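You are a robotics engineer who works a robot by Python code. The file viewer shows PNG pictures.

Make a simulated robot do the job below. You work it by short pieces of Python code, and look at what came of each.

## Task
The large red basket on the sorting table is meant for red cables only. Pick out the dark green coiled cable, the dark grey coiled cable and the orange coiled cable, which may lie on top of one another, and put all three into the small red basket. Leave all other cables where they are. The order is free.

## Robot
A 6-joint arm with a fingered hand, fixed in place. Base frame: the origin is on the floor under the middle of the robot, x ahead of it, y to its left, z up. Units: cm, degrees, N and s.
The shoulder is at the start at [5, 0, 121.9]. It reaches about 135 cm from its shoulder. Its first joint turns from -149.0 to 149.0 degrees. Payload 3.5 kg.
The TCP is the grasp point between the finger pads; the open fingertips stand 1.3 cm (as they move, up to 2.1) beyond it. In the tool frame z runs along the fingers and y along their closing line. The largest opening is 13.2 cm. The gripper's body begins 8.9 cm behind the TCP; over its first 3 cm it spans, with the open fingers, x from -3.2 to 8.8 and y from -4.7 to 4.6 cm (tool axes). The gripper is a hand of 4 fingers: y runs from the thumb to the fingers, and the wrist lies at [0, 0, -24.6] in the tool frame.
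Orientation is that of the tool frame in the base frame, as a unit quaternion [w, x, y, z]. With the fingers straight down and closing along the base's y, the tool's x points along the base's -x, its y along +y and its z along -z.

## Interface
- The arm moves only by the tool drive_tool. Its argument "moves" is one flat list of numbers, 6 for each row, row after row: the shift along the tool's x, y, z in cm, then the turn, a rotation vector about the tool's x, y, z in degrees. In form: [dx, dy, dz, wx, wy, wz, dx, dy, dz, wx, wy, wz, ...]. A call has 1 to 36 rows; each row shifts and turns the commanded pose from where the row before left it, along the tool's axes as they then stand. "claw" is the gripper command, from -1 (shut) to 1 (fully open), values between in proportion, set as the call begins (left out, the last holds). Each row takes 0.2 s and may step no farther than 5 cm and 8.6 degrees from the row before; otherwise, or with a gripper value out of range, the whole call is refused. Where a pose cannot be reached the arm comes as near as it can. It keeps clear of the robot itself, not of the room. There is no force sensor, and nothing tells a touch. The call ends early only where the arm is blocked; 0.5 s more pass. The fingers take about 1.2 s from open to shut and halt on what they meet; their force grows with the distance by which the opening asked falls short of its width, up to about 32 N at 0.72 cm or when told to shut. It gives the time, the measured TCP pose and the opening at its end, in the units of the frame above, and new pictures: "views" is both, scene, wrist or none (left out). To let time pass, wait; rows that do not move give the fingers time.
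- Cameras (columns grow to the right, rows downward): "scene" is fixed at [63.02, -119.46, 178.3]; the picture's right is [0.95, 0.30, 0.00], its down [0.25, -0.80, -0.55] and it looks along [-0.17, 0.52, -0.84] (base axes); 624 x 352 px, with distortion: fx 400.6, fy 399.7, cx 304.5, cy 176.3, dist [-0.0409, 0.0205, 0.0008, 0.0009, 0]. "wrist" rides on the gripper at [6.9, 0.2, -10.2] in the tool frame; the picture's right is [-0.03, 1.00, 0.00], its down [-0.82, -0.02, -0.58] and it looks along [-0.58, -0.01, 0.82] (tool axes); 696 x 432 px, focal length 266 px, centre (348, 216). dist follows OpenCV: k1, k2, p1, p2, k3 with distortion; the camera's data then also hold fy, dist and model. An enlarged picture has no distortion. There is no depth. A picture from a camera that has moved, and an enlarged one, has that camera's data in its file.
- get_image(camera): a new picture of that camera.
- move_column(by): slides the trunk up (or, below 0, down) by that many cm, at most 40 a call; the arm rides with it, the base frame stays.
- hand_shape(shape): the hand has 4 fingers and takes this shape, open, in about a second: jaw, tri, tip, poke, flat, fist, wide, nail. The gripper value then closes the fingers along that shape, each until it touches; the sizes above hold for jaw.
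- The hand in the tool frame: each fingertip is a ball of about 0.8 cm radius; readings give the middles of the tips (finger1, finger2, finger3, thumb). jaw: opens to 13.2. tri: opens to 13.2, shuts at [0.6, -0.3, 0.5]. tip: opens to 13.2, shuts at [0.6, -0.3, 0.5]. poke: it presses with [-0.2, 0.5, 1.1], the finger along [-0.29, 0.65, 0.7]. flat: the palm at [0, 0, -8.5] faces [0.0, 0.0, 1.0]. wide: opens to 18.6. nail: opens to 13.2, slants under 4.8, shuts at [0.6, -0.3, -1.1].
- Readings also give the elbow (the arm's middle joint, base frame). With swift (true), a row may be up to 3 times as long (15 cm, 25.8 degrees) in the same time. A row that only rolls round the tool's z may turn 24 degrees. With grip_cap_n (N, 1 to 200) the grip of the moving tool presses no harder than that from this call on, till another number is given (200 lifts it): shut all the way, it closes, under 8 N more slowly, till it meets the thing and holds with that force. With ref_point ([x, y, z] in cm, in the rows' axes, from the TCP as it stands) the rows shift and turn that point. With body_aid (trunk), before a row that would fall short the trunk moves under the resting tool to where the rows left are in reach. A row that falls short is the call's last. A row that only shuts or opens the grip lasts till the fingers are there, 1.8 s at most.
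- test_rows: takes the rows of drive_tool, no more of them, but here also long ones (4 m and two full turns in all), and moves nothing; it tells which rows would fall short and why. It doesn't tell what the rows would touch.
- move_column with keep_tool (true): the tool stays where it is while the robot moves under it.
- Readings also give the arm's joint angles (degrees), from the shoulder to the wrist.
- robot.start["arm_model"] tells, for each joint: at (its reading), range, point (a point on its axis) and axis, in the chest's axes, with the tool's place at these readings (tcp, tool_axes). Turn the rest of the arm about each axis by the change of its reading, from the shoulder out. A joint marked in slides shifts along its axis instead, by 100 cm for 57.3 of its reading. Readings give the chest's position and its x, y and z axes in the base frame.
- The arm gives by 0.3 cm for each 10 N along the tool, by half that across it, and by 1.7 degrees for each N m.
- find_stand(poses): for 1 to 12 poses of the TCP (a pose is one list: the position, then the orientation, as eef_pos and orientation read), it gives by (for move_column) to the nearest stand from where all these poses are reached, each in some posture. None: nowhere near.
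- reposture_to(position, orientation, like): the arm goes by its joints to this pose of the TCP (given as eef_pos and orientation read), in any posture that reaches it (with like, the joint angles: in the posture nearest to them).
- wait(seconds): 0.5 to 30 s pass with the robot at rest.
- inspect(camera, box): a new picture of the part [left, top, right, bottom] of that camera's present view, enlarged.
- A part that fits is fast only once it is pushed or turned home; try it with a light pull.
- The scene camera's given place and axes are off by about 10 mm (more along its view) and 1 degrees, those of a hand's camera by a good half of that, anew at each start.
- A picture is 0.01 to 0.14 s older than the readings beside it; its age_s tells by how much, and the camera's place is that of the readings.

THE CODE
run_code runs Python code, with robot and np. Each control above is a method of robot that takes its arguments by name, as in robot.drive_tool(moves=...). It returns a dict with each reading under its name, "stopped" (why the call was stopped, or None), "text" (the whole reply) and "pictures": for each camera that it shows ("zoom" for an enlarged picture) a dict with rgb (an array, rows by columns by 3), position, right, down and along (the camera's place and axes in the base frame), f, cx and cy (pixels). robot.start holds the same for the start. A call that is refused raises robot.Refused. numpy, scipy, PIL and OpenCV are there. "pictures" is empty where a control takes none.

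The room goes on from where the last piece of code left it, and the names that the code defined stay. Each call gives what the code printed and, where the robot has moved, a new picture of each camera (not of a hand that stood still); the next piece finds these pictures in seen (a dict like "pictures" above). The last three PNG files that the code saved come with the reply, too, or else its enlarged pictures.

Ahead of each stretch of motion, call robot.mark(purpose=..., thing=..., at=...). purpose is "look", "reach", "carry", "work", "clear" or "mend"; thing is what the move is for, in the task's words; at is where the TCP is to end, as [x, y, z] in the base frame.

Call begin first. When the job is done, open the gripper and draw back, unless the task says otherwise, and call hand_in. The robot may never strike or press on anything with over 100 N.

Request:
begin()

```text
The code runs in /workdir/runs/start0.
t: 0.0
eef_pos: [78.64, -7.82, 97.31]
orientation: [0.0, 0.0, 1.0, 0.0]
width: 13.18
shape: jaw
fingertips: [[1.81, 7.41, 0.48], [-1.76, 7.4, 0.47], [-1.82, -7.41, 0.49], [1.79, -7.36, 0.48]]
joint angles: [6.0, 0.0, 7.5, 7.5, 0.0, -90.0, -96.0]
elbow: [68.55, -6.81, 122.01]
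trunk travel left (down, up): [-88.4, 8.6]
chest position: [0.06, -0.02, 121.78]
chest axes: [[1.0, 0.0, 0.0], [0.0, 1.0, 0.0], [0.0, 0.0, 1.0]]
at 0 s; pictures: scene, wrist
```

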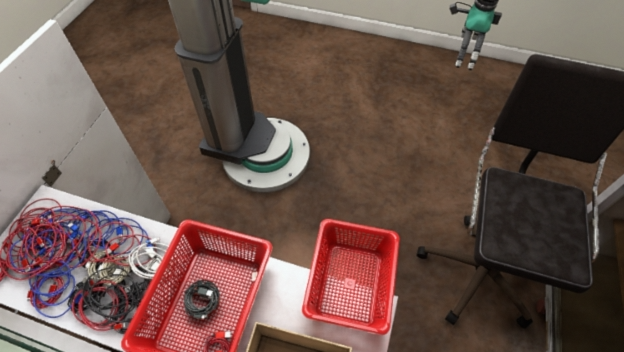

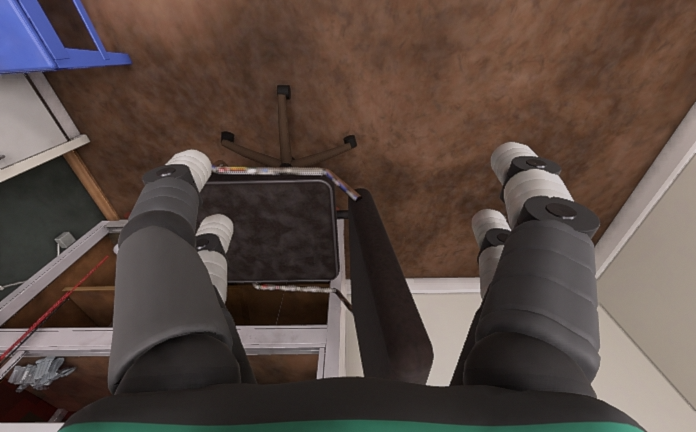

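```python
print(robot.start.keys())
for k,v in robot.start.items():
    if k!='pictures': print(k, v)
for k,v in robot.start['pictures'].items():
    print(k, {a:b for a,b in v.items() if a!='rgb'})
r=robot.inspect(camera='scene', box=[110,200,290,352])
r=robot.inspect(camera='scene', box=[170,265,240,335])
r=robot.inspect(camera='scene', box=[240,200,420,352])
```

```text
dict_keys(['stopped', 'text', 't', 'eef_pos', 'orientation', 'width', 'shape', 'fingertips', 'joint angles', 'elbow', 'trunk travel left (down, up)', 'chest position', 'chest axes', 'pictures', 'arm_model'])
stopped None
text t: 0.0
eef_pos: [78.64, -7.82, 97.31]
orientation: [0.0, 0.0, 1.0, 0.0]
width: 13.18
shape: jaw
fingertips: [[1.81, 7.41, 0.48], [-1.76, 7.4, 0.47], [-1.82, -7.41, 0.49], [1.79, -7.36, 0.48]]
joint angles: [6.0, 0.0, 7.5, 7.5, 0.0, -90.0, -96.0]
elbow: [68.55, -6.81, 122.01]
trunk travel left (down, up): [-88.4, 8.6]
chest position: [0.06, -0.02, 121.78]
chest axes: [[1.0, 0.0, 0.0], [0.0, 1.0, 0.0], [0.0, 0.0, 1.0]]
t 0.0
eef_pos [78.64, -7.82, 97.31]
orientation [0.0, 0.0, 1.0, 0.0]
width 13.18
shape jaw
fingertips [[1.81, 7.41, 0.48], [-1.76, 7.4, 0.47], [-1.82, -7.41, 0.49], [1.79, -7.36, 0.48]]
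joint angles [6.0, 0.0, 7.5, 7.5, 0.0, -90.0, -96.0]
elbow [68.55, -6.81, 122.01]
trunk travel left (down, up) [-88.4, 8.6]
chest position [0.06, -0.02, 121.78]
chest axes [[1.0, 0.0, 0.0], [0.0, 1.0, 0.0], [0.0, 0.0, 1.0]]
arm_model {'at': [6.05, 0.0, 7.46, 7.46, -0.01, -90.0, -96.05], 'range': [[-147.0, 147.0], [0.0, 0.0], [0.0, 18.0], [0.0, 18.0], [-164.0, 164.0], [-115.0, 115.0], [-172.0, 172.0]], 'point': [[5.0, 0.0, -11.0], [5.0, 0.0, 0.0], [53.74, -5.16, 0.0], [68.68, -6.74, 0.0], [68.68, -6.74, 0.0], [78.62, -7.8, 0.0], [78.62, -7.8, -6.5]], 'axis': [[0.0, 0.0, -1.0], [0.0, 0.0, 0.0], [0.9944, -0.1053, 0.0], [0.9944, -0.1053, 0.0], [0.9944, -0.1053, 0.0], [-0.1053, -0.9944, 0.0001], [-0.0001, -0.0001, -1.0]], 'slides': [False, False, True, True, False, False, False], 'tcp': [78.62, -7.8, -24.63], 'tool_axes': [[-1.0, -0.0001, 0.0001], [-0.0001, 1.0, -0.0001], [-0.0001, -0.0001, -1.0]]}
scene {'position': array([  63.02, -119.46,  178.3 ]), 'right': array([0.9527, 0.304 , 0.    ]), 'down': array([ 0.254 , -0.7961, -0.5493]), 'along': array([-0.167 ,  0.5233, -0.8356]), 'f': 400.6, 'cx': 304.5, 'cy': 176.3, 'fy': 399.7, 'dist': array([-0.0409,  0.0205,  0.0008,  0.0009,  0.    ]), 'model': 'radial', 'age_s': 0.019}
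wrist {'position': array([ 71.71,  -7.49, 107.39]), 'right': array([2.320e-02, 9.998e-01, 3.000e-04]), 'down': array([ 0.8162, -0.0191,  0.5776]), 'along': array([ 0.5774, -0.0131, -0.8164]), 'f': 265.9, 'cx': 348.0, 'cy': 216.0, 'age_s': 0.024}
at 0 s; pictures: 002_zoom.png, 003_zoom.png, 004_zoom.png
```

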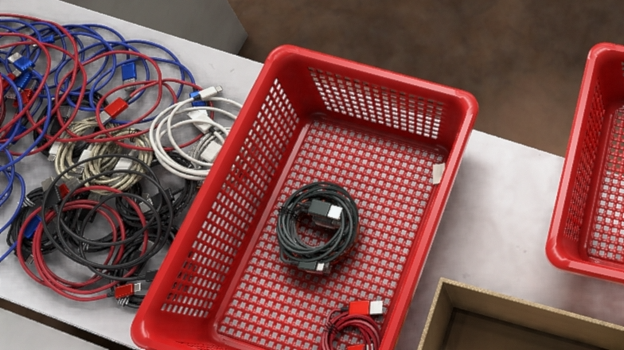

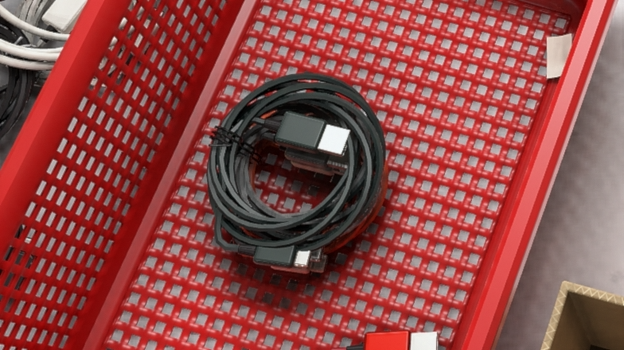

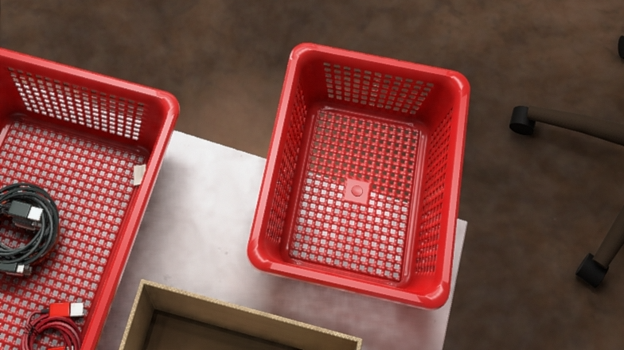

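```python
import cv2
from scipy.spatial.transform import Rotation as Rot
S0=robot.start['pictures']['scene']
def ray(p,u,v):
    if 'dist' in p and p.get('dist') is not None:
        K=np.array([[p['f'],0,p['cx']],[0,p.get('fy',p['f']),p['cy']],[0,0,1]])
        x,y=cv2.undistortPoints(np.array([[[u,v]]],float),K,np.array(p['dist'],float))[0,0]
    else:
        x=(u-p['cx'])/p['f']; y=(v-p['cy'])/p.get('fy',p['f'])
    d=np.array(p['right'])*x+np.array(p['down'])*y+np.array(p['along'])
    return np.array(p['position']),d/np.linalg.norm(d)
def onz(p,u,v,z):
    o,d=ray(p,u,v); return o+d*(z-o[2])/d[2]
def proj(p,X):
    X=np.array(X,float)-p['position']
    c=np.array([X@p['right'],X@p['down'],X@p['along']])
    if 'dist' in p and p.get('dist') is not None:
        K=np.array([[p['f'],0,p['cx']],[0,p.get('fy',p['f']),p['cy']],[0,0,1]])
        return cv2.projectPoints(c[None],np.zeros(3),np.zeros(3),K,np.array(p['dist'],float))[0][0,0]
    return np.array([p['cx']+p['f']*c[0]/c[2],p['cy']+p.get('fy',p['f'])*c[1]/c[2]])
for z in (65,70,75,80,85):
    print(z,'coil',onz(S0,201,299,z).round(1),'small',onz(S0,349,286,z).round(1), 'coil w',np.linalg.norm(onz(S0,183,299,z)-onz(S0,220,299,z)).round(1))
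print(proj(S0,[78.64,-7.82,97.31]),proj(S0,[0,0,0]))
r=robot.inspect(camera='scene', box=[175,273,230,326]); Z1=r['pictures']['zoom']; print({a:b for a,b in Z1.items() if a!='rgb'}, Z1['rgb'].shape)
r=robot.inspect(camera='scene', box=[290,210,420,345])
r=robot.inspect(camera='scene', box=[0,150,300,352])
```

```text
65 coil [ 25.1 -97.1  65. ] small [ 64.  -80.6  65. ] coil w 10.5
70 coil [ 26.8 -98.1  70. ] small [ 64.  -82.4  70. ] coil w 10.1
75 coil [ 28.5 -99.1  75. ] small [ 64.  -84.1  75. ] coil w 9.6
80 coil [  30.1 -100.1   80. ] small [ 63.9 -85.8  80. ] coil w 9.1
85 coil [  31.8 -101.    85. ] small [ 63.9 -87.5  85. ] coil w 8.7
[461.51691034  46.74934969] [261.7396689  152.61852842]
{'position': array([  63.02, -119.46,  178.3 ]), 'right': array([0.9527, 0.304 , 0.    ]), 'down': array([ 0.254 , -0.7961, -0.5493]), 'along': array([-0.167 ,  0.5233, -0.8356]), 'f': 2596.5, 'cx': 978.1, 'cy': -630.5, 'age_s': 0.019} (350, 624, 3)
at 0 s; pictures: 005_zoom.png, 006_zoom.png, 007_zoom.png
```

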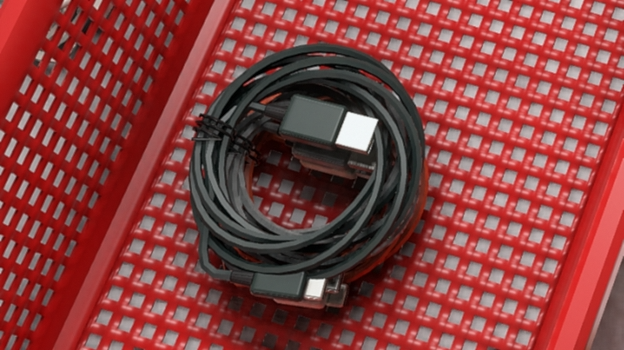

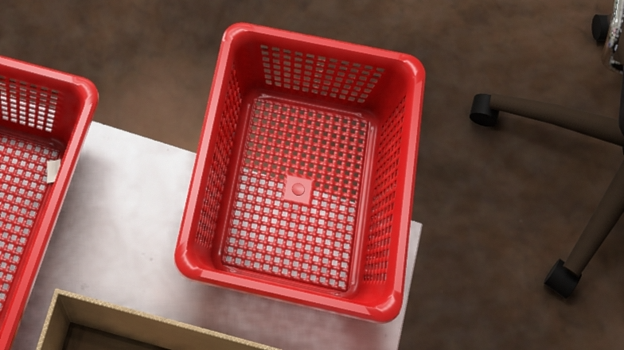

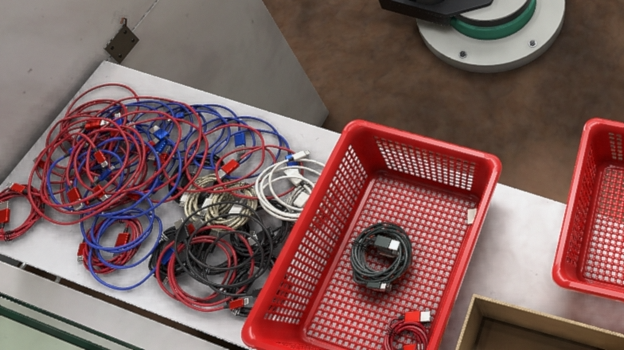

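```python
def q2R(q): return Rot.from_quat([q[1],q[2],q[3],q[0]])
def R2q(R): x,y,z,w=R.as_quat(); return [w,x,y,z]
R0=q2R([0,0,1,0])
def Ryaw(a): return Rot.from_euler('z',a,degrees=True)*R0
cmdP=np.array(robot.start['eef_pos'],float); cmdR=R0
def rows_for(poses,P=None,R=None):
    P=cmdP.copy() if P is None else np.array(P,float); R=cmdR if R is None else R
    out=[]
    for p,r in poses:
        d=R.inv().apply(np.array(p)-P); w=(R.inv()*r).as_rotvec(degrees=True)
        out+= [float(x) for x in list(d)+list(w)]
        P=np.array(p,float);R=r
    return out
def line(P0,R0_,P1,R1,step=4.0,astep=7.0):
    P0=np.array(P0,float);P1=np.array(P1,float)
    w=(R0_.inv()*R1).as_rotvec(degrees=True)
    n=int(max(1,np.ceil(np.linalg.norm(P1-P0)/step),np.ceil(np.linalg.norm(w)/astep)))
    return [(P0+(P1-P0)*i/n, R0_*Rot.from_rotvec(w*i/n,degrees=True)) for i in range(1,n+1)]
print(robot.test_rows(moves=rows_for([([48,-60,97.3],Ryaw(-55)),([29,-97,97.3],Ryaw(-90)),([29,-99,92],Ryaw(-90)),([29,-99,85],Ryaw(-90)),([29,-99,76],Ryaw(-90))]))['text'])
print(robot.find_stand(poses=[[29,-99,76]+R2q(Ryaw(-90)),[29,-99,95]+R2q(Ryaw(-90))])['text'])
for z in (80,85,90):
  print(z,'large rim',[onz(S0,u,v,z).round(1)[:2].tolist() for u,v in [(184,218),(274,241),(121,347)]],'small rim',[onz(S0,u,v,z).round(1)[:2].tolist() for u,v in [(322,217),(401,232),(390,336),(301,315)]])
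```

```text
would fall short: row 2, 3, 4, 5 (row 2: the arm can't take that pose from this posture; short by 28.9 cm and 24.0 degrees; no clear posture reaches the last pose from here; with body_aid the robot looks for a place from which the rows are in reach)
fingertips at the last pose, as now bent (base frame): [[36.4, -97.2, 75.5], [36.4, -100.8, 75.5], [21.6, -100.8, 75.5], [21.6, -97.2, 75.5]]
by: None
80 large rim [[15.9, -81.1], [41.9, -80.0], [17.2, -116.0]] small rim [[52.0, -69.2], [73.6, -67.1], [76.0, -94.5], [54.7, -96.2]]
85 large rim [[18.3, -83.1], [43.0, -82.0], [19.6, -116.2]] small rim [[52.6, -71.8], [73.1, -69.8], [75.4, -95.7], [55.1, -97.4]]
90 large rim [[20.7, -85.0], [44.1, -84.0], [21.9, -116.4]] small rim [[53.2, -74.3], [72.5, -72.5], [74.7, -97.0], [55.5, -98.5]]
at 0 s; pictures: scene, wrist
```

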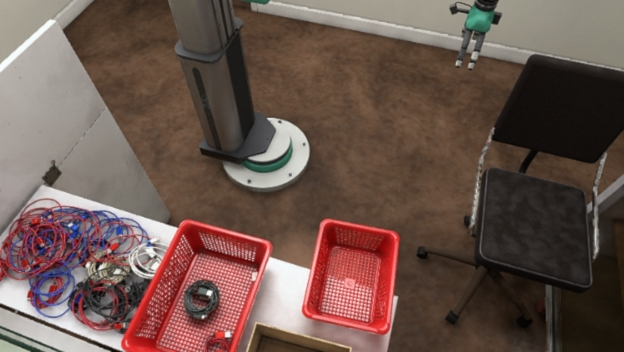

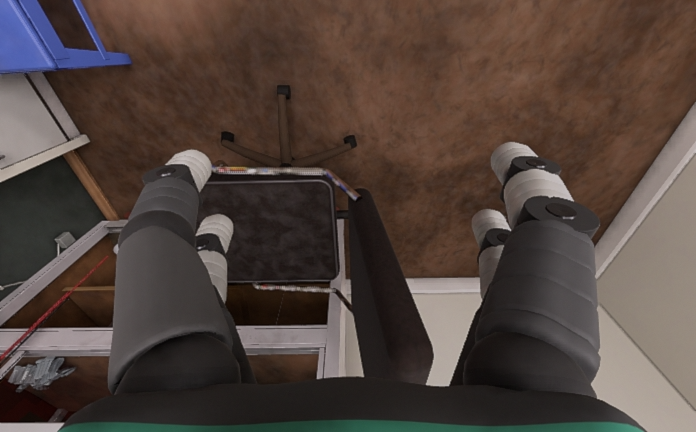

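```python
def T(poses):
    t=robot.test_rows(moves=rows_for(poses))['text']; return t.split('fingertips')[0].strip()
for p,a in [([29,-97,97.3],-90),([29,-97,97.3],-76),([29,-97,97.3],0),([48,-60,97.3],-55),([42,-72,97.3],-66),([25,-72,97.3],-76),([100,-8,97.3],0),([110,-8,97.3],0),([78.6,-7.8,90],0),([78.6,-7.8,80],0),([60,-8,97.3],0),([64,-86,97.3],-55)]:
    print(p,a,T([(p,Ryaw(a))]))
    print('   stand',robot.find_stand(poses=[p+R2q(Ryaw(a))])['text'])
```

```text
[29, -97, 97.3] -90 would fall short: row 1 (row 1: the arm can't take that pose from this posture; short by 26.8 cm and 23.0 degrees; another posture of the arm reaches the last pose; with body_aid the robot looks for a place from which the rows are in reach)
   stand by: 0.0
[29, -97, 97.3] -76 would fall short: row 1 (row 1: the arm can't take that pose from this posture; short by 26.8 cm and 20.0 degrees; another posture of the arm reaches the last pose; with body_aid the robot looks for a place from which the rows are in reach)
   stand by: 0.0
[29, -97, 97.3] 0 would fall short: row 1 (row 1: the arm can't take that pose from this posture; short by 26.8 cm and 0.0 degrees; another posture of the arm reaches the last pose; with body_aid the robot looks for a place from which the rows are in reach)
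   stand by: 0.0
[48, -60, 97.3] -55 every row is in reach
   stand by: 0.0
[42, -72, 97.3] -66 every row is in reach
   stand by: 0.0
[25, -72, 97.3] -76 would fall short: row 1 (row 1: the arm can't take that pose from this posture; short by 7.4 cm and 6.0 degrees; another posture of the arm reaches the last pose; with body_aid the robot looks for a place from which the rows are in reach)
   stand by: 0.0
[100, -8, 97.3] 0 every row is in reach
   stand by: 0.0
[110, -8, 97.3] 0 every row is in reach
   stand by: None
[78.6, -7.8, 90] 0 would fall short: row 1 (row 1: the arm can't take that pose from this posture; short by 7.3 cm and 0.0 degrees; no clear posture reaches the last pose from here; with body_aid the robot looks for a place from which the rows are in reach)
   stand by: None
[78.6, -7.8, 80] 0 would fall short: row 1 (row 1: the arm can't take that pose from this posture; short by 17.3 cm and 0.0 degrees; no clear posture reaches the last pose from here; with body_aid the robot looks for a place from which the rows are in reach)
   stand by: None
[60, -8, 97.3] 0 every row is in reach
   stand by: 0.0
[64, -86, 97.3] -55 would fall short: row 1 (row 1: the arm can't take that pose from this posture; short by 2.6 cm and 2.0 degrees; another posture of the arm reaches the last pose; with body_aid the robot looks for a place from which the rows are in reach)
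   stand by: None
at 0 s; pictures: scene, wrist
```

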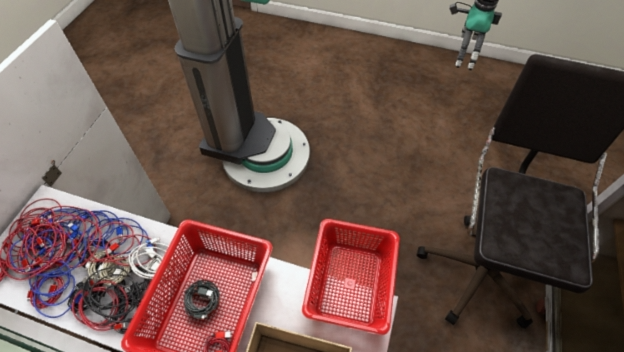

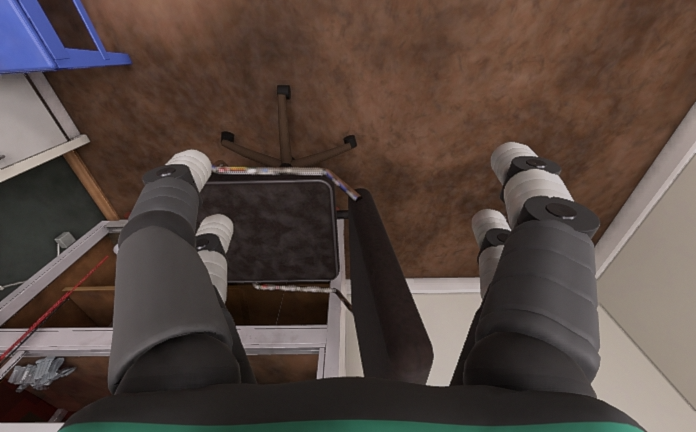

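```python
print(T(line(cmdP,cmdR,[29,-97,97.3],Ryaw(-90))))
print(T(line(cmdP,cmdR,[29,-97,97.3],Ryaw(-90),step=3)))
for dz in (0.3,0.5,1,2,3,-1,-2,-3):
    print(dz,T([(cmdP+[0,0,-dz],cmdR)]))
print(T(line(cmdP,cmdR,cmdP+[0,0,-10],cmdR,step=1)))
print(T(line(cmdP,cmdR,[64,-86,97.3],Ryaw(-55),step=3)))
for p in ([29,-97,90],[29,-97,80],[29,-97,105],[29,-99,97.3],[29,-102,97.3],[64,-80,97.3],[64,-84,97.3]):
    print(p,robot.find_stand(poses=[p+R2q(Ryaw(-90))])['text'])
```

```text
would fall short: row 16 (row 16: the arm can't take that pose from this posture; short by 1.0 cm and 1.0 degrees; another posture of the arm reaches the last pose; with body_aid the robot looks for a place from which the rows are in reach)
every row is in reach
0.3 every row is in reach
0.5 would fall short: row 1 (row 1: the arm can't take that pose from this posture; short by 0.5 cm and 0.0 degrees; no clear posture reaches the last pose from here; with body_aid the robot looks for a place from which the rows are in reach)
1 would fall short: row 1 (row 1: the arm can't take that pose from this posture; short by 1.0 cm and 0.0 degrees; no clear posture reaches the last pose from here; with body_aid the robot looks for a place from which the rows are in reach)
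2 would fall short: row 1 (row 1: the arm can't take that pose from this posture; short by 2.0 cm and 0.0 degrees; no clear posture reaches the last pose from here; with body_aid the robot looks for a place from which the rows are in reach)
3 would fall short: row 1 (row 1: the arm can't take that pose from this posture; short by 3.0 cm and 0.0 degrees; no clear posture reaches the last pose from here; with body_aid the robot looks for a place from which the rows are in reach)
-1 would fall short: row 1 (row 1: the arm can't take that pose from this posture; short by 1.0 cm and 0.0 degrees; no clear posture reaches the last pose from here; with body_aid the robot looks for a place from which the rows are in reach)
-2 would fall short: row 1 (row 1: the arm can't take that pose from this posture; short by 2.0 cm and 0.0 degrees; no clear posture reaches the last pose from here; with body_aid the robot looks for a place from which the rows are in reach)
-3 would fall short: row 1 (row 1: the arm can't take that pose from this posture; short by 3.0 cm and 0.0 degrees; no clear posture reaches the last pose from here; with body_aid the robot looks for a place from which the rows are in reach)
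would fall short: row 1, 2, 3, 4, 5, 6, 7, 8, 9, 10 (row 1: the arm can't take that pose from this posture; short by 1.0 cm and 0.0 degrees; the last pose is in reach with the trunk moved by -10.0 cm; with body_aid the robot looks for a place from which the rows are in reach)
every row is in reach
[29, -97, 90] by: None
[29, -97, 80] by: None
[29, -97, 105] by: None
[29, -99, 97.3] by: 0.0
[29, -102, 97.3] by: None
[64, -80, 97.3] by: 0.0
[64, -84, 97.3] by: 0.0
at 0 s; pictures: scene, wrist
```

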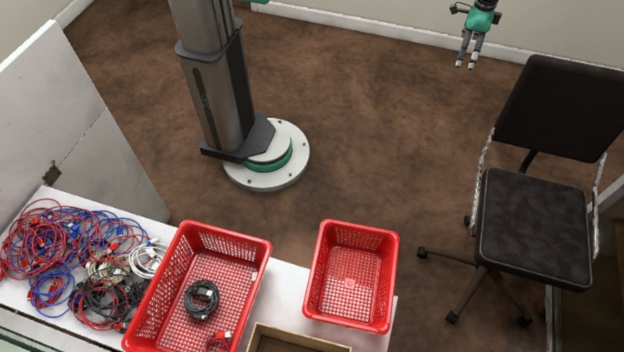

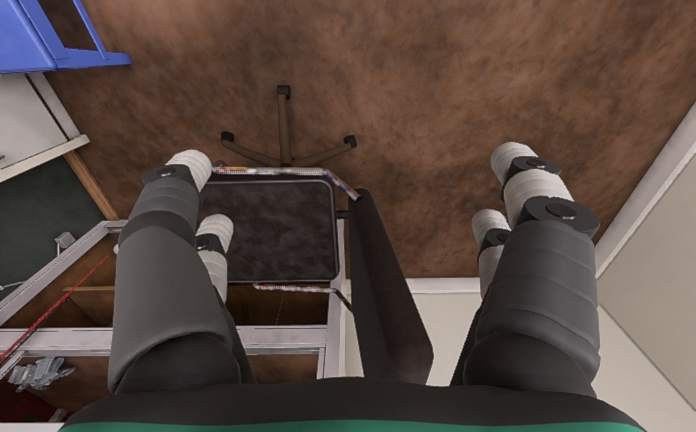

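```python
def drive(poses,**kw):
    global cmdP,cmdR
    r=robot.drive_tool(moves=rows_for(poses),**kw)
    cmdP=np.array(poses[-1][0],float); cmdR=poses[-1][1]
    print(r['text'])
    if r['stopped']: print('STOPPED',r['stopped'])
    return r
robot.mark(purpose='reach',thing='dark green coiled cable',at=[29,-97,97.3])
ps=line(cmdP,cmdR,[46.4,-65.8,97.3],Ryaw(-62),step=3)
print(len(ps),T(ps))
r=drive(ps,views='both')
W1=r['pictures']['wrist']; S1=r['pictures']['scene']
```

```text
23 every row is in reach
t: 5.2
eef_pos: [46.07, -65.78, 97.3]
orientation: [-0.002, 0.516, 0.857, 0.001]
width: 13.18
shape: jaw
fingertips: [[1.81, 7.41, 0.48], [-1.76, 7.4, 0.47], [-1.82, -7.41, 0.49], [1.79, -7.36, 0.48]]
joint angles: [58.0, 0.0, 8.5, 8.5, 0.0, -90.2, -85.8]
elbow: [40.97, -57.61, 122.06]
joints allow a turn about the tool's z of: [250.0, -80.0]
trunk travel left (down, up): [-88.4, 8.6]
chest position: [0.06, -0.03, 121.78]
chest axes: [[1.0, -0.0001, 0.0], [0.0001, 1.0, 0.0], [0.0, 0.0, 1.0]]
at 5 s; pictures: scene, wrist
```

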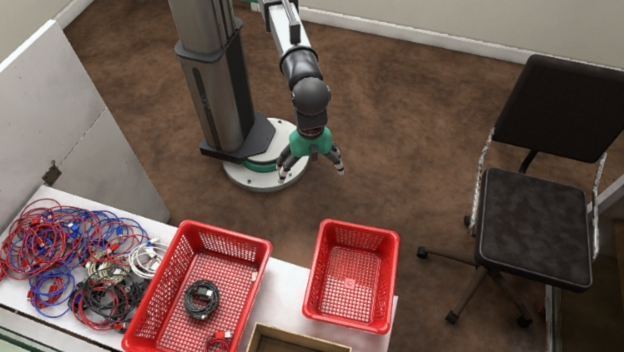

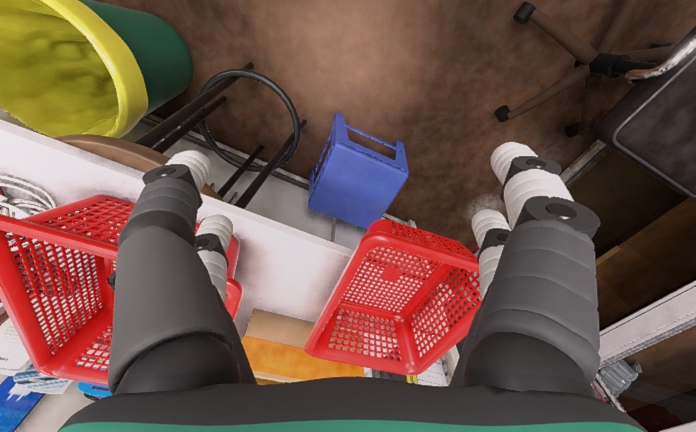

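```python
from PIL import Image, ImageDraw
def tri(*obs):
    A=np.zeros((3,3));b=np.zeros(3);rs=[]
    for p,u,v in obs:
        o,d=ray(p,u,v);M=np.eye(3)-np.outer(d,d);A+=M;b+=M@o;rs.append((o,M))
    X=np.linalg.solve(A,b); return X.round(2),[round(float(np.linalg.norm(M@(X-o))),2) for o,M in rs]
ZWs=robot.inspect(camera='wrist',box=[290,205,500,385])['pictures']['zoom']
ZWl=robot.inspect(camera='wrist',box=[0,170,260,400])['pictures']['zoom']
ZSs=robot.inspect(camera='scene',box=[290,210,420,345])['pictures']['zoom']
print({a:b for a,b in W1.items() if a!='rgb'})
```

```text
{'position': array([ 43.21, -59.62, 107.51]), 'right': array([8.957e-01, 4.446e-01, 5.000e-04]), 'down': array([ 0.3638, -0.7335,  0.5742]), 'along': array([ 0.2557, -0.5141, -0.8188]), 'f': 265.9, 'cx': 348.0, 'cy': 216.0, 'age_s': 0.022}
at 5 s; pictures: 059_zoom.png, 060_zoom.png, 061_zoom.png
```

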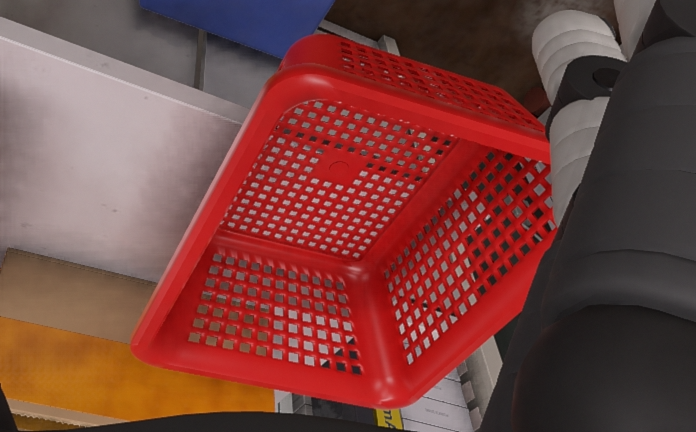

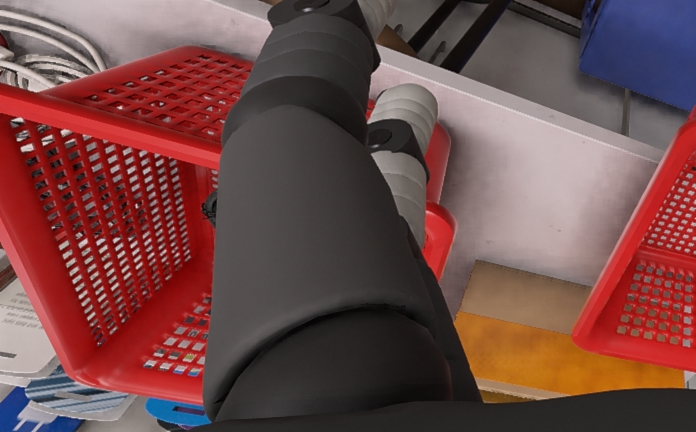

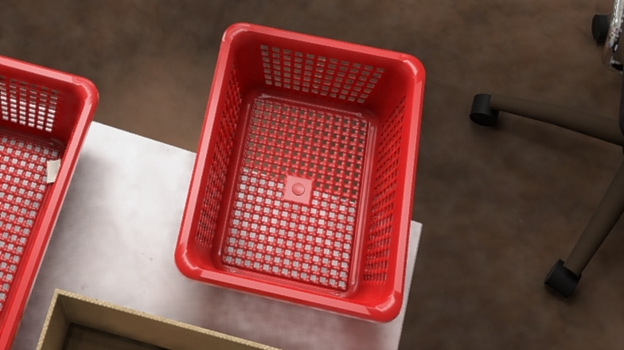

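```python
print('boss',tri((ZWs,340,170),(ZSs,298,189)))
print('rim near-left',tri((ZWs,283,76),(ZSs,231,30)))
print('rim far-left',tri((ZWs,138,354),(ZSs,181,267)))
print('rim far-right',tri((ZWs,390,402),(ZSs,393,315)))
print('bottom far-right',tri((ZWs,362,266),(ZSs,350,293)))
print('box corner',tri((ZWs,8,249),(ZSs,56,290)))
print('large rim near-right',tri((ZWl,450,215),(ZSs,94,88)))
print('tie',tri((ZWl,210,207),(Z1,205,130)))
print('large rim far-left',tri((ZWl,76,378),(S1,124,345)))
# tips check in scene
R=q2R(r['orientation']);P=np.array(r['eef_pos'])
for t in r['fingertips']: print(proj(S1,P+R.apply(t)), proj(W1,P+R.apply(t)))
ZH=robot.inspect(camera='scene',box=[265,120,365,190])['pictures']['zoom']
for t in r['fingertips']: print(proj(ZH,P+R.apply(t)))
```

```text
boss (array([ 63.7 , -84.78,  78.77]), [0.3, 0.3])
rim near-left (array([ 53.16, -73.99,  86.59]), [0.49, 0.49])
rim far-left (array([ 55.58, -97.33,  86.83]), [0.31, 0.31])
rim far-right (array([ 73.71, -95.88,  86.66]), [0.62, 0.62])
bottom far-right (array([ 70.71, -92.93,  78.78]), [0.33, 0.33])
box corner (array([  45.53, -101.  ,   80.07]), [0.53, 0.53])
large rim near-right (array([ 42.99, -84.5 ,  88.56]), [0.23, 0.23])
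tie (array([  26.51, -100.15,   82.07]), [0.17, 0.17])
large rim far-left (array([  21.53, -115.72,   88.79]), [0.19, 0.19])
[332.90928746 156.96611473] [513.97174372 164.66794163]
[335.98886091 168.4852306 ] [490.45000866 229.71313447]
[276.514497   177.60362769] [202.83099175 236.40180454]
[274.68349571 165.53992581] [175.8884608  173.33293837]
[401.08637769 185.10588936]
[416.42269148 242.65449983]
[119.99405141 288.20490383]
[110.84799418 227.92825791]
at 5 s; pictures: 062_zoom.png
```

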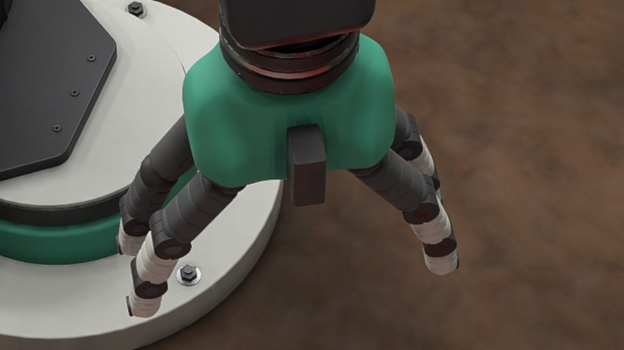

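```python
ZA=robot.inspect(camera='wrist',box=[140,130,270,270])['pictures']['zoom']
ZB=robot.inspect(camera='wrist',box=[450,125,580,265])['pictures']['zoom']
def overlay(p,pts,name,rad=None):
    im=Image.fromarray(p['rgb']).convert('RGB');d=ImageDraw.Draw(im)
    for X in pts:
        u,v=proj(p,X); dep=(np.array(X)-p['position'])@p['along']
        rr=3 if rad is None else rad*p['f']/dep
        d.ellipse([u-rr,v-rr,u+rr,v+rr],outline=(0,255,255)); d.ellipse([u-1,v-1,u+1,v+1],outline=(0,255,255))
    im.save(name)
tips=[P+R.apply(t) for t in r['fingertips']]
overlay(ZA,tips,'a.png',0.8);overlay(ZB,tips,'b.png',0.8);overlay(ZH,tips,'c.png',0.8)
```

```text
at 5 s; pictures: a.png, b.png, c.png
```

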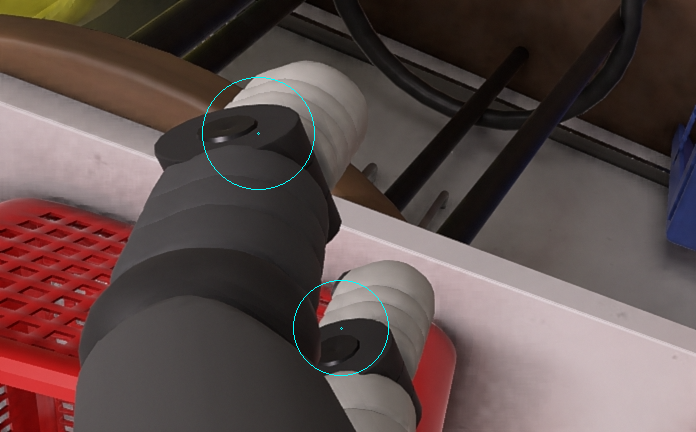

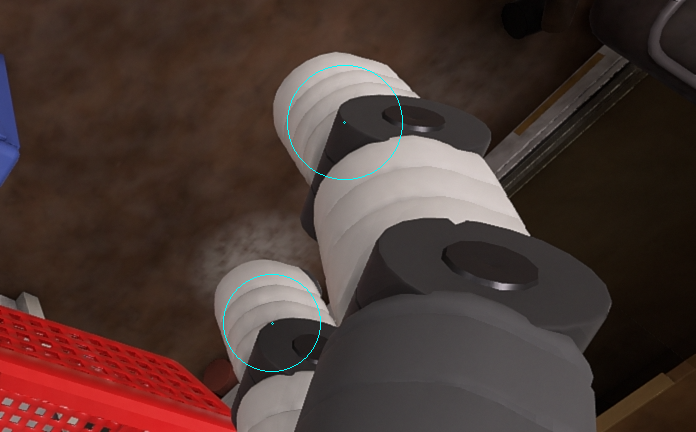

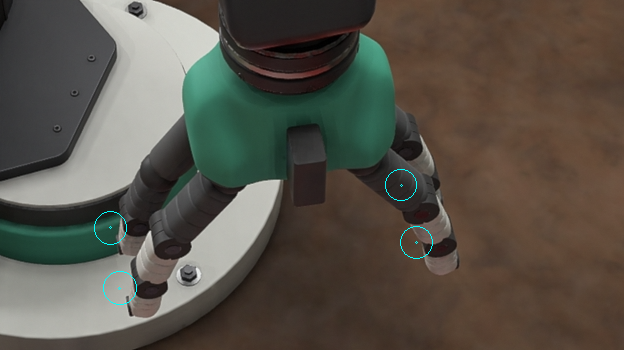

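```python
from scipy.optimize import least_squares
def camtype(p): return 'scene' if np.linalg.norm(np.array(p['position'])-S0['position'])<1 else 'wrist'
COR={'scene':np.zeros(6),'wrist':np.zeros(6)}
def cor(p,c=None):
    c=COR[camtype(p)] if c is None else c
    B=np.array([p['right'],p['down'],p['along']],float).T
    B2=B@Rot.from_rotvec(c[3:],degrees=True).as_matrix()
    q=dict(p);q['position']=np.array(p['position'])+B@c[:3];q['right'],q['down'],q['along']=B2.T
    return q
known=[(ZA,tips[3],308,120),(ZA,tips[2],385,309),(ZB,tips[0],333,112),(ZB,tips[1],265,310),
       (ZH,tips[1],441,259),(ZH,tips[2],146,302)]
unk={'boss':[(ZWs,340,170),(ZSs,298,189)],'s_nl':[(ZWs,283,76),(ZSs,231,30)],'s_fl':[(ZWs,138,354),(ZSs,181,267)],'s_fr':[(ZWs,390,402),(ZSs,393,315)],
'sb_fr':[(ZWs,362,266),(ZSs,350,293)],'box':[(ZWs,8,249),(ZSs,56,290)],'l_nr':[(ZWl,450,215),(ZSs,94,88)],'tie':[(ZWl,210,207),(Z1,205,130)],'l_fl':[(ZWl,76,378),(S1,124,345)]}
def BA(verbose=True):
    names=list(unk)
    x0=np.concatenate([COR['scene'],COR['wrist']]+[tri(*[(cor(p),u,v) for p,u,v in unk[n]])[0] for n in names])
    def f(x):
        c={'scene':x[:6],'wrist':x[6:12]};res=list(x[:6]/[1,1,1.5,1,1,1])+list(x[6:12]/0.55)
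        def e(p,X,u,v,s):
            q=cor(p,c[camtype(p)]);o,d=ray(q,u,v);w=X-o
            return list((w-d*(w@d))/s)
        for p,X,u,v in known: res+=e(p,np.array(X),u,v,0.08 if camtype(p)=='wrist' else 0.15)
        for i,n in enumerate(names):
            for p,u,v in unk[n]: res+=e(p,x[12+3*i:15+3*i],u,v,0.15)
        return np.array(res)
    s=least_squares(f,x0,loss='soft_l1')
    COR['scene']=s.x[:6];COR['wrist']=s.x[6:12]
    if verbose:
        print({k:v.round(2) for k,v in COR.items()},s.cost)
        for n in names: print(n,tri(*[(cor(p),u,v) for p,u,v in unk[n]]))
        for p,X,u,v in known: print((proj(cor(p),X)-[u,v]).round(1),end=' ')
BA()
print()
for z in (81,82,83): print(z,[onz(cor(Z1),u,v,z).round(1)[:2].tolist() for u,v in [(190,165),(423,160),(315,44),(295,275),(306,160)]])
```

```text
{'scene': array([-0.86,  0.04,  0.71,  0.42, -0.19, -0.23]), 'wrist': array([-0.24,  0.25, -0.79, -0.1 , -0.21, -0.23])} 16.471074298026718
boss (array([ 62.6 , -84.43,  80.08]), [0.05, 0.05])
s_nl (array([ 52.25, -73.85,  87.73]), [0.09, 0.09])
s_fl (array([ 54.75, -96.94,  87.96]), [0.04, 0.04])
s_fr (array([ 72.51, -95.33,  87.77]), [0.27, 0.27])
sb_fr (array([ 69.52, -92.42,  80.07]), [0.0, 0.0])
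box (array([  44.84, -100.62,   81.32]), [0.82, 0.82])
l_nr (array([ 42.28, -84.42,  89.57]), [0.12, 0.12])
tie (array([ 26.02, -99.96,  83.26]), [0.03, 0.03])
l_fl (array([  21.24, -115.33,   90.04]), [0.09, 0.09])
[3.7 2.5] [-2.6 -1.3] [-0.2  3.9] [ 0.4 -3.2] [ 0.8 -1.9] [-2.7 -0.2] 
81 [[25.2, -100.8], [33.4, -98.0], [27.6, -95.2], [30.7, -103.2], [29.2, -99.3]]
82 [[25.6, -101.0], [33.7, -98.2], [27.9, -95.5], [31.0, -103.4], [29.6, -99.5]]
83 [[26.0, -101.2], [34.0, -98.4], [28.3, -95.7], [31.4, -103.6], [29.9, -99.7]]
at 5 s; pictures: none, as the robot has not moved
```

```python
def yawline(P0,a0,P1,a1,step=3.0,astep=8.0):
    P0=np.array(P0,float);P1=np.array(P1,float)
    n=int(max(1,np.ceil(np.linalg.norm(P1-P0)/step),np.ceil(abs(a1-a0)/astep)))
    return [(P0+(P1-P0)*i/n,Ryaw(a0+(a1-a0)*i/n)) for i in range(1,n+1)]
ps=yawline(cmdP,-62,[29.8,-99.6,97.3],-178)
t=T(ps);print(len(ps),t)
if t.startswith('every'):
    robot.mark(purpose='reach',thing='stack of the dark green, dark grey and orange coiled cables',at=[29.8,-99.6,97.3])
    r=drive(ps,views='both')
    W2=r['pictures']['wrist']; S2=r['pictures']['scene']
    Z2=robot.inspect(camera='wrist',box=[255,55,445,195])['pictures']['zoom']
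```

```text
15 every row is in reach
t: 8.6
eef_pos: [29.64, -99.48, 97.4]
orientation: [0.0, 1.0, 0.015, 0.001]
width: 13.18
shape: jaw
fingertips: [[1.81, 7.41, 0.48], [-1.76, 7.4, 0.47], [-1.82, -7.41, 0.49], [1.79, -7.36, 0.48]]
joint angles: [76.2, 0.0, 15.6, 15.6, 0.1, -89.9, 12.2]
elbow: [27.19, -90.01, 121.72]
joints allow a turn about the tool's z of: [160.0, -180.0]
trunk travel left (down, up): [-88.4, 8.6]
chest position: [0.06, -0.02, 121.78]
chest axes: [[1.0, 0.0001, 0.0], [-0.0001, 1.0, 0.0], [0.0, 0.0, 1.0]]
at 9 s; pictures: scene, wrist, 067_zoom.png
```

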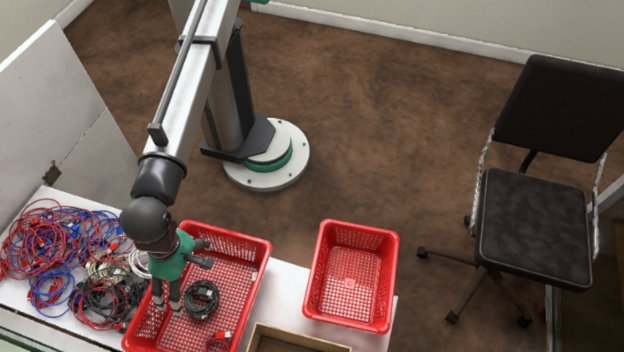

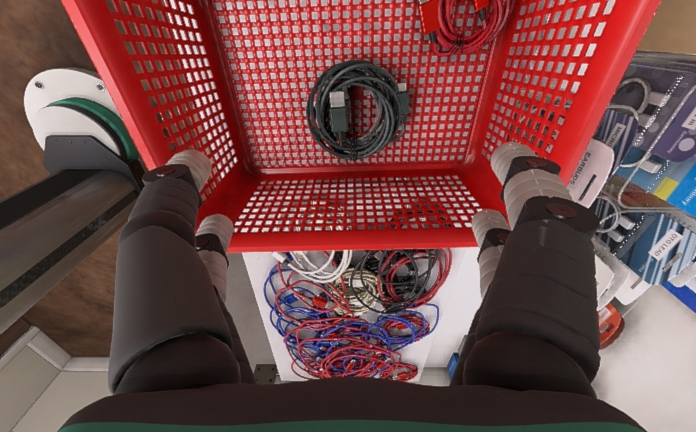

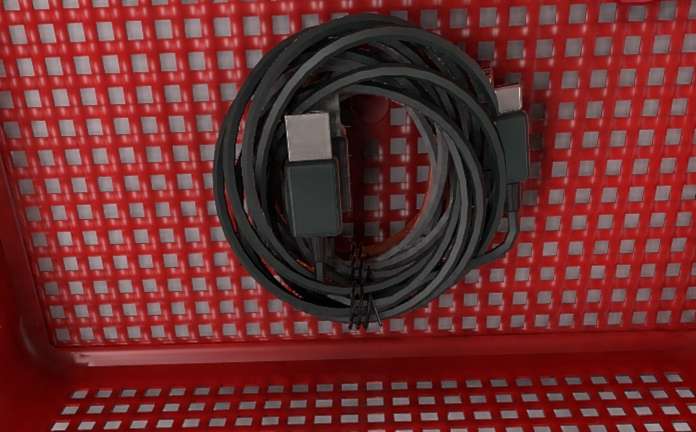

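```python
Z2b=robot.inspect(camera='wrist',box=[295,52,420,168])['pictures']['zoom']
Z3=robot.inspect(camera='scene',box=[175,273,230,326])['pictures']['zoom']
Z3h=robot.inspect(camera='scene',box=[120,215,290,352])['pictures']['zoom']
def up(p,name,g=0.6,s=2):
    a=(255*(p['rgb']/255.)**g).astype(np.uint8)
    Image.fromarray(a).resize((a.shape[1]*s,a.shape[0]*s),Image.LANCZOS).save(name)
up(Z2b,'a.png');up(Z3,'b.png');up(Z3h,'c.png',1)
```

```text
at 9 s; pictures: a.png, b.png, c.png
```

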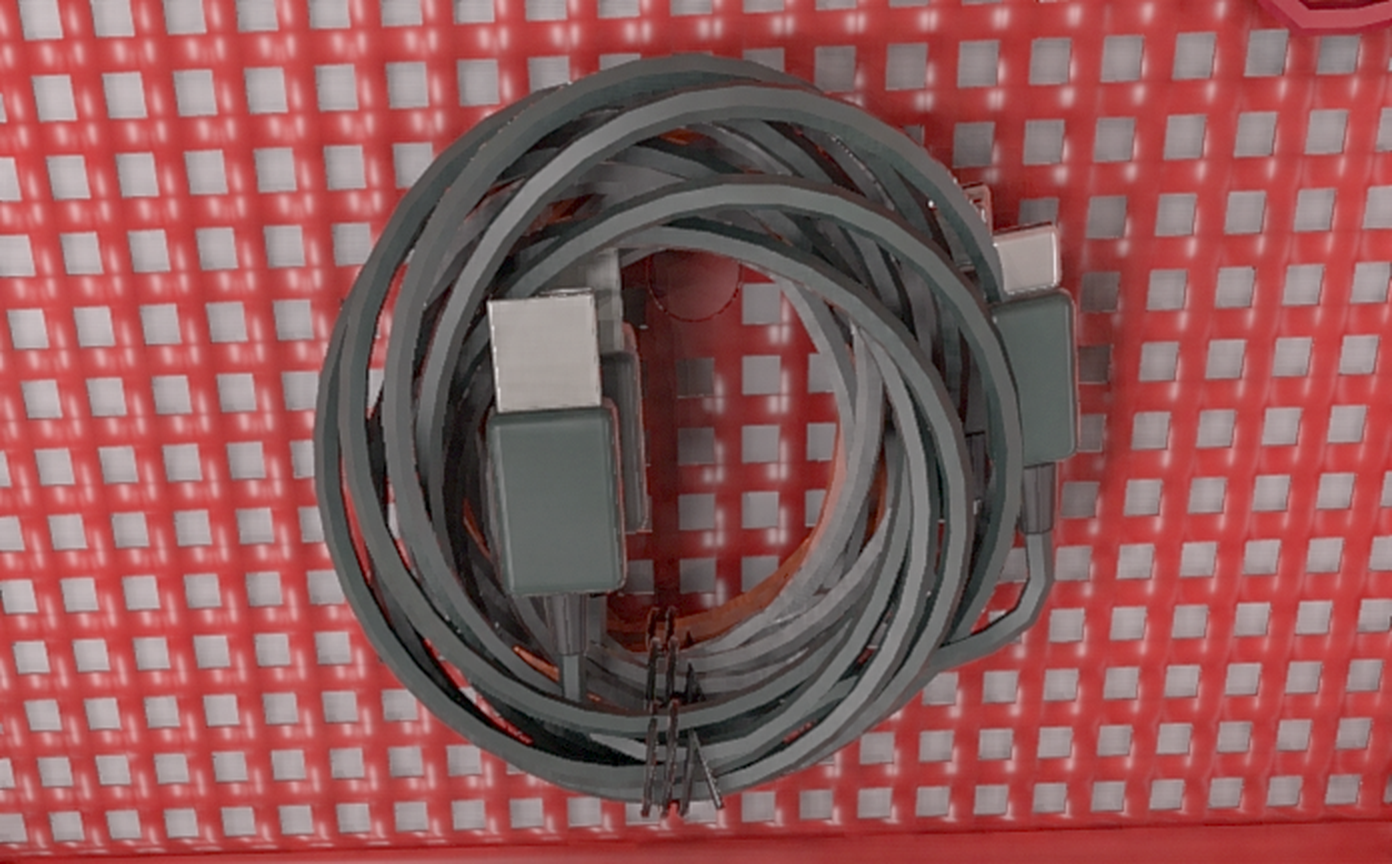

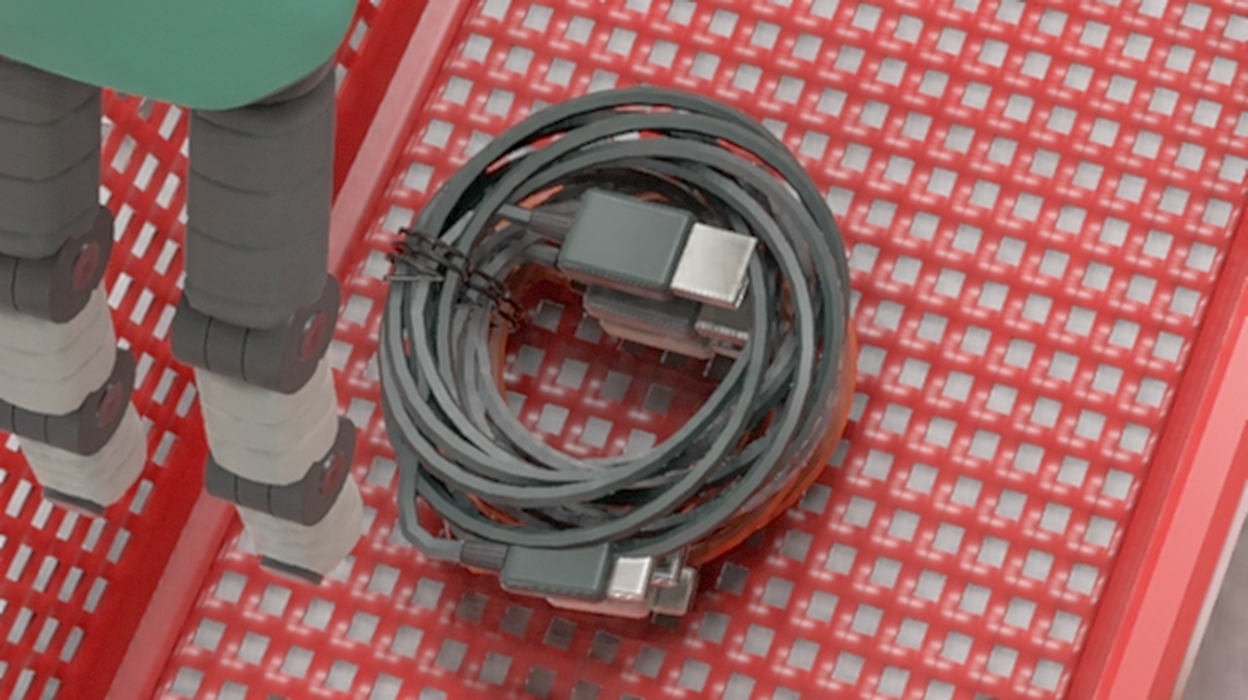

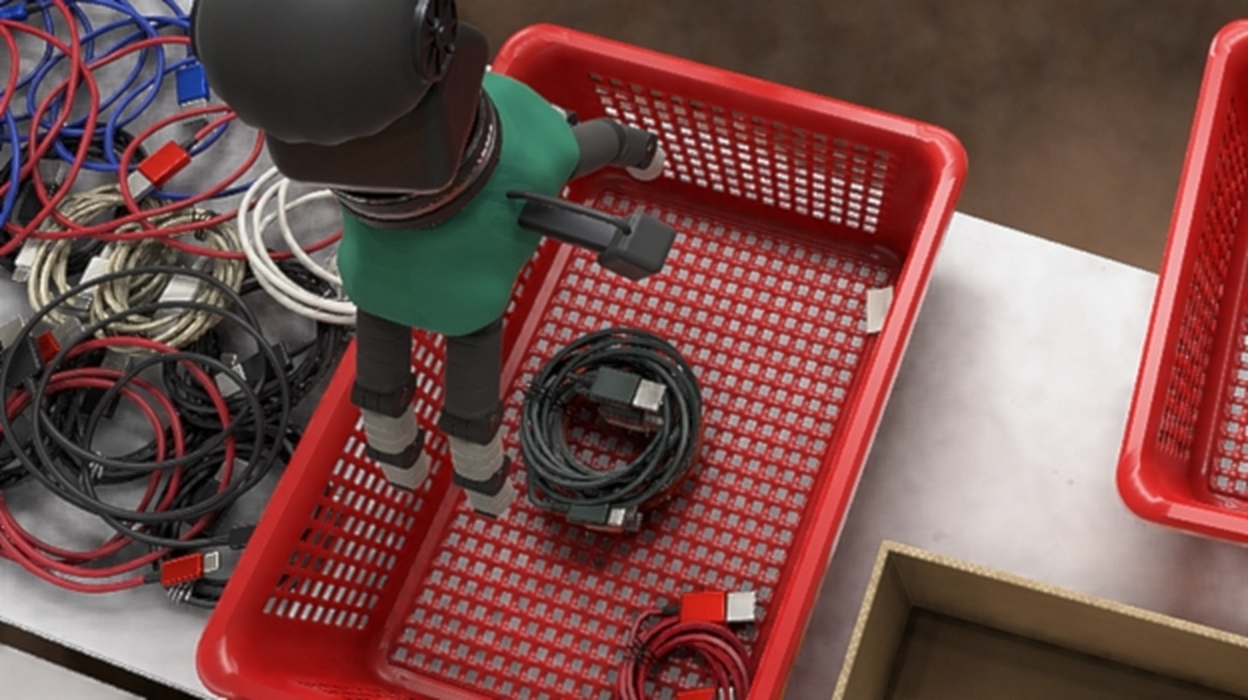

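```python
R=q2R(r['orientation']);P=np.array(r['eef_pos']);tips2=[P+R.apply(t) for t in r['fingertips']]
known+= [(Z3,tips2[0],308/2,525/2),(Z3,tips2[1],92/2,458/2),(Z3h,tips2[3],646/2,163/2)]
def h(p,u,v): return (p,u/2,v/2)
unk.update({'A1':[h(Z2b,488,298),h(Z3,756,238)],'A2':[h(Z2b,594,291),h(Z3,736,303)],'A3':[h(Z2b,601,406),h(Z3,671,286)],'A4':[h(Z2b,497,411),h(Z3,694,224)],
'M1':[h(Z2b,1056,224),h(Z3,643,597)],'M2':[h(Z2b,1060,287),h(Z3,609,595)]})
unk.pop('box')
BA()
Z4=robot.inspect(camera='wrist',box=[400,0,530,180])['pictures']['zoom']
Z5=robot.inspect(camera='scene',box=[160,300,250,352])['pictures']['zoom']
up(Z4,'a.png',0.8);up(Z5,'b.png',0.8)
```

```text
{'scene': array([-1.31,  0.02,  0.94,  0.44,  0.09, -0.39]), 'wrist': array([-0.3 ,  0.18, -0.76, -0.45,  0.05, -0.2 ])} 7.888830695796605
boss (array([ 62.66, -84.38,  80.35]), [0.06, 0.06])
s_nl (array([ 52.29, -73.83,  87.87]), [0.1, 0.1])
s_fl (array([ 54.81, -96.87,  88.18]), [0.07, 0.07])
s_fr (array([ 72.51, -95.25,  88.08]), [0.22, 0.22])
sb_fr (array([ 69.56, -92.34,  80.4 ]), [0.03, 0.03])
l_nr (array([ 42.36, -84.38,  89.68]), [0.13, 0.13])
tie (array([ 26.24, -99.87,  83.37]), [0.06, 0.06])
l_fl (array([  21.47, -115.19,   90.14]), [0.07, 0.07])
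A1 (array([ 32.41, -97.82,  84.63]), [0.03, 0.03])
A2 (array([ 32.46, -98.95,  84.35]), [0.0, 0.0])
A3 (array([ 31.25, -99.04,  84.39]), [0.02, 0.02])
A4 (array([ 31.15, -97.86,  84.32]), [0.04, 0.04])
M1 (array([  33.08, -104.05,   84.01]), [0.04, 0.04])
M2 (array([  32.44, -104.19,   83.9 ]), [0.02, 0.02])
[1.4 1.6] [-4.1 -1.9] [0.7 3.3] [ 0.2 -4.4] [ 0.8 -0.8] [-3.3  0.2] [-1.6  1.3] [-0.2  0.8] [-0.7 -1.1]
at 9 s; pictures: a.png, b.png
```

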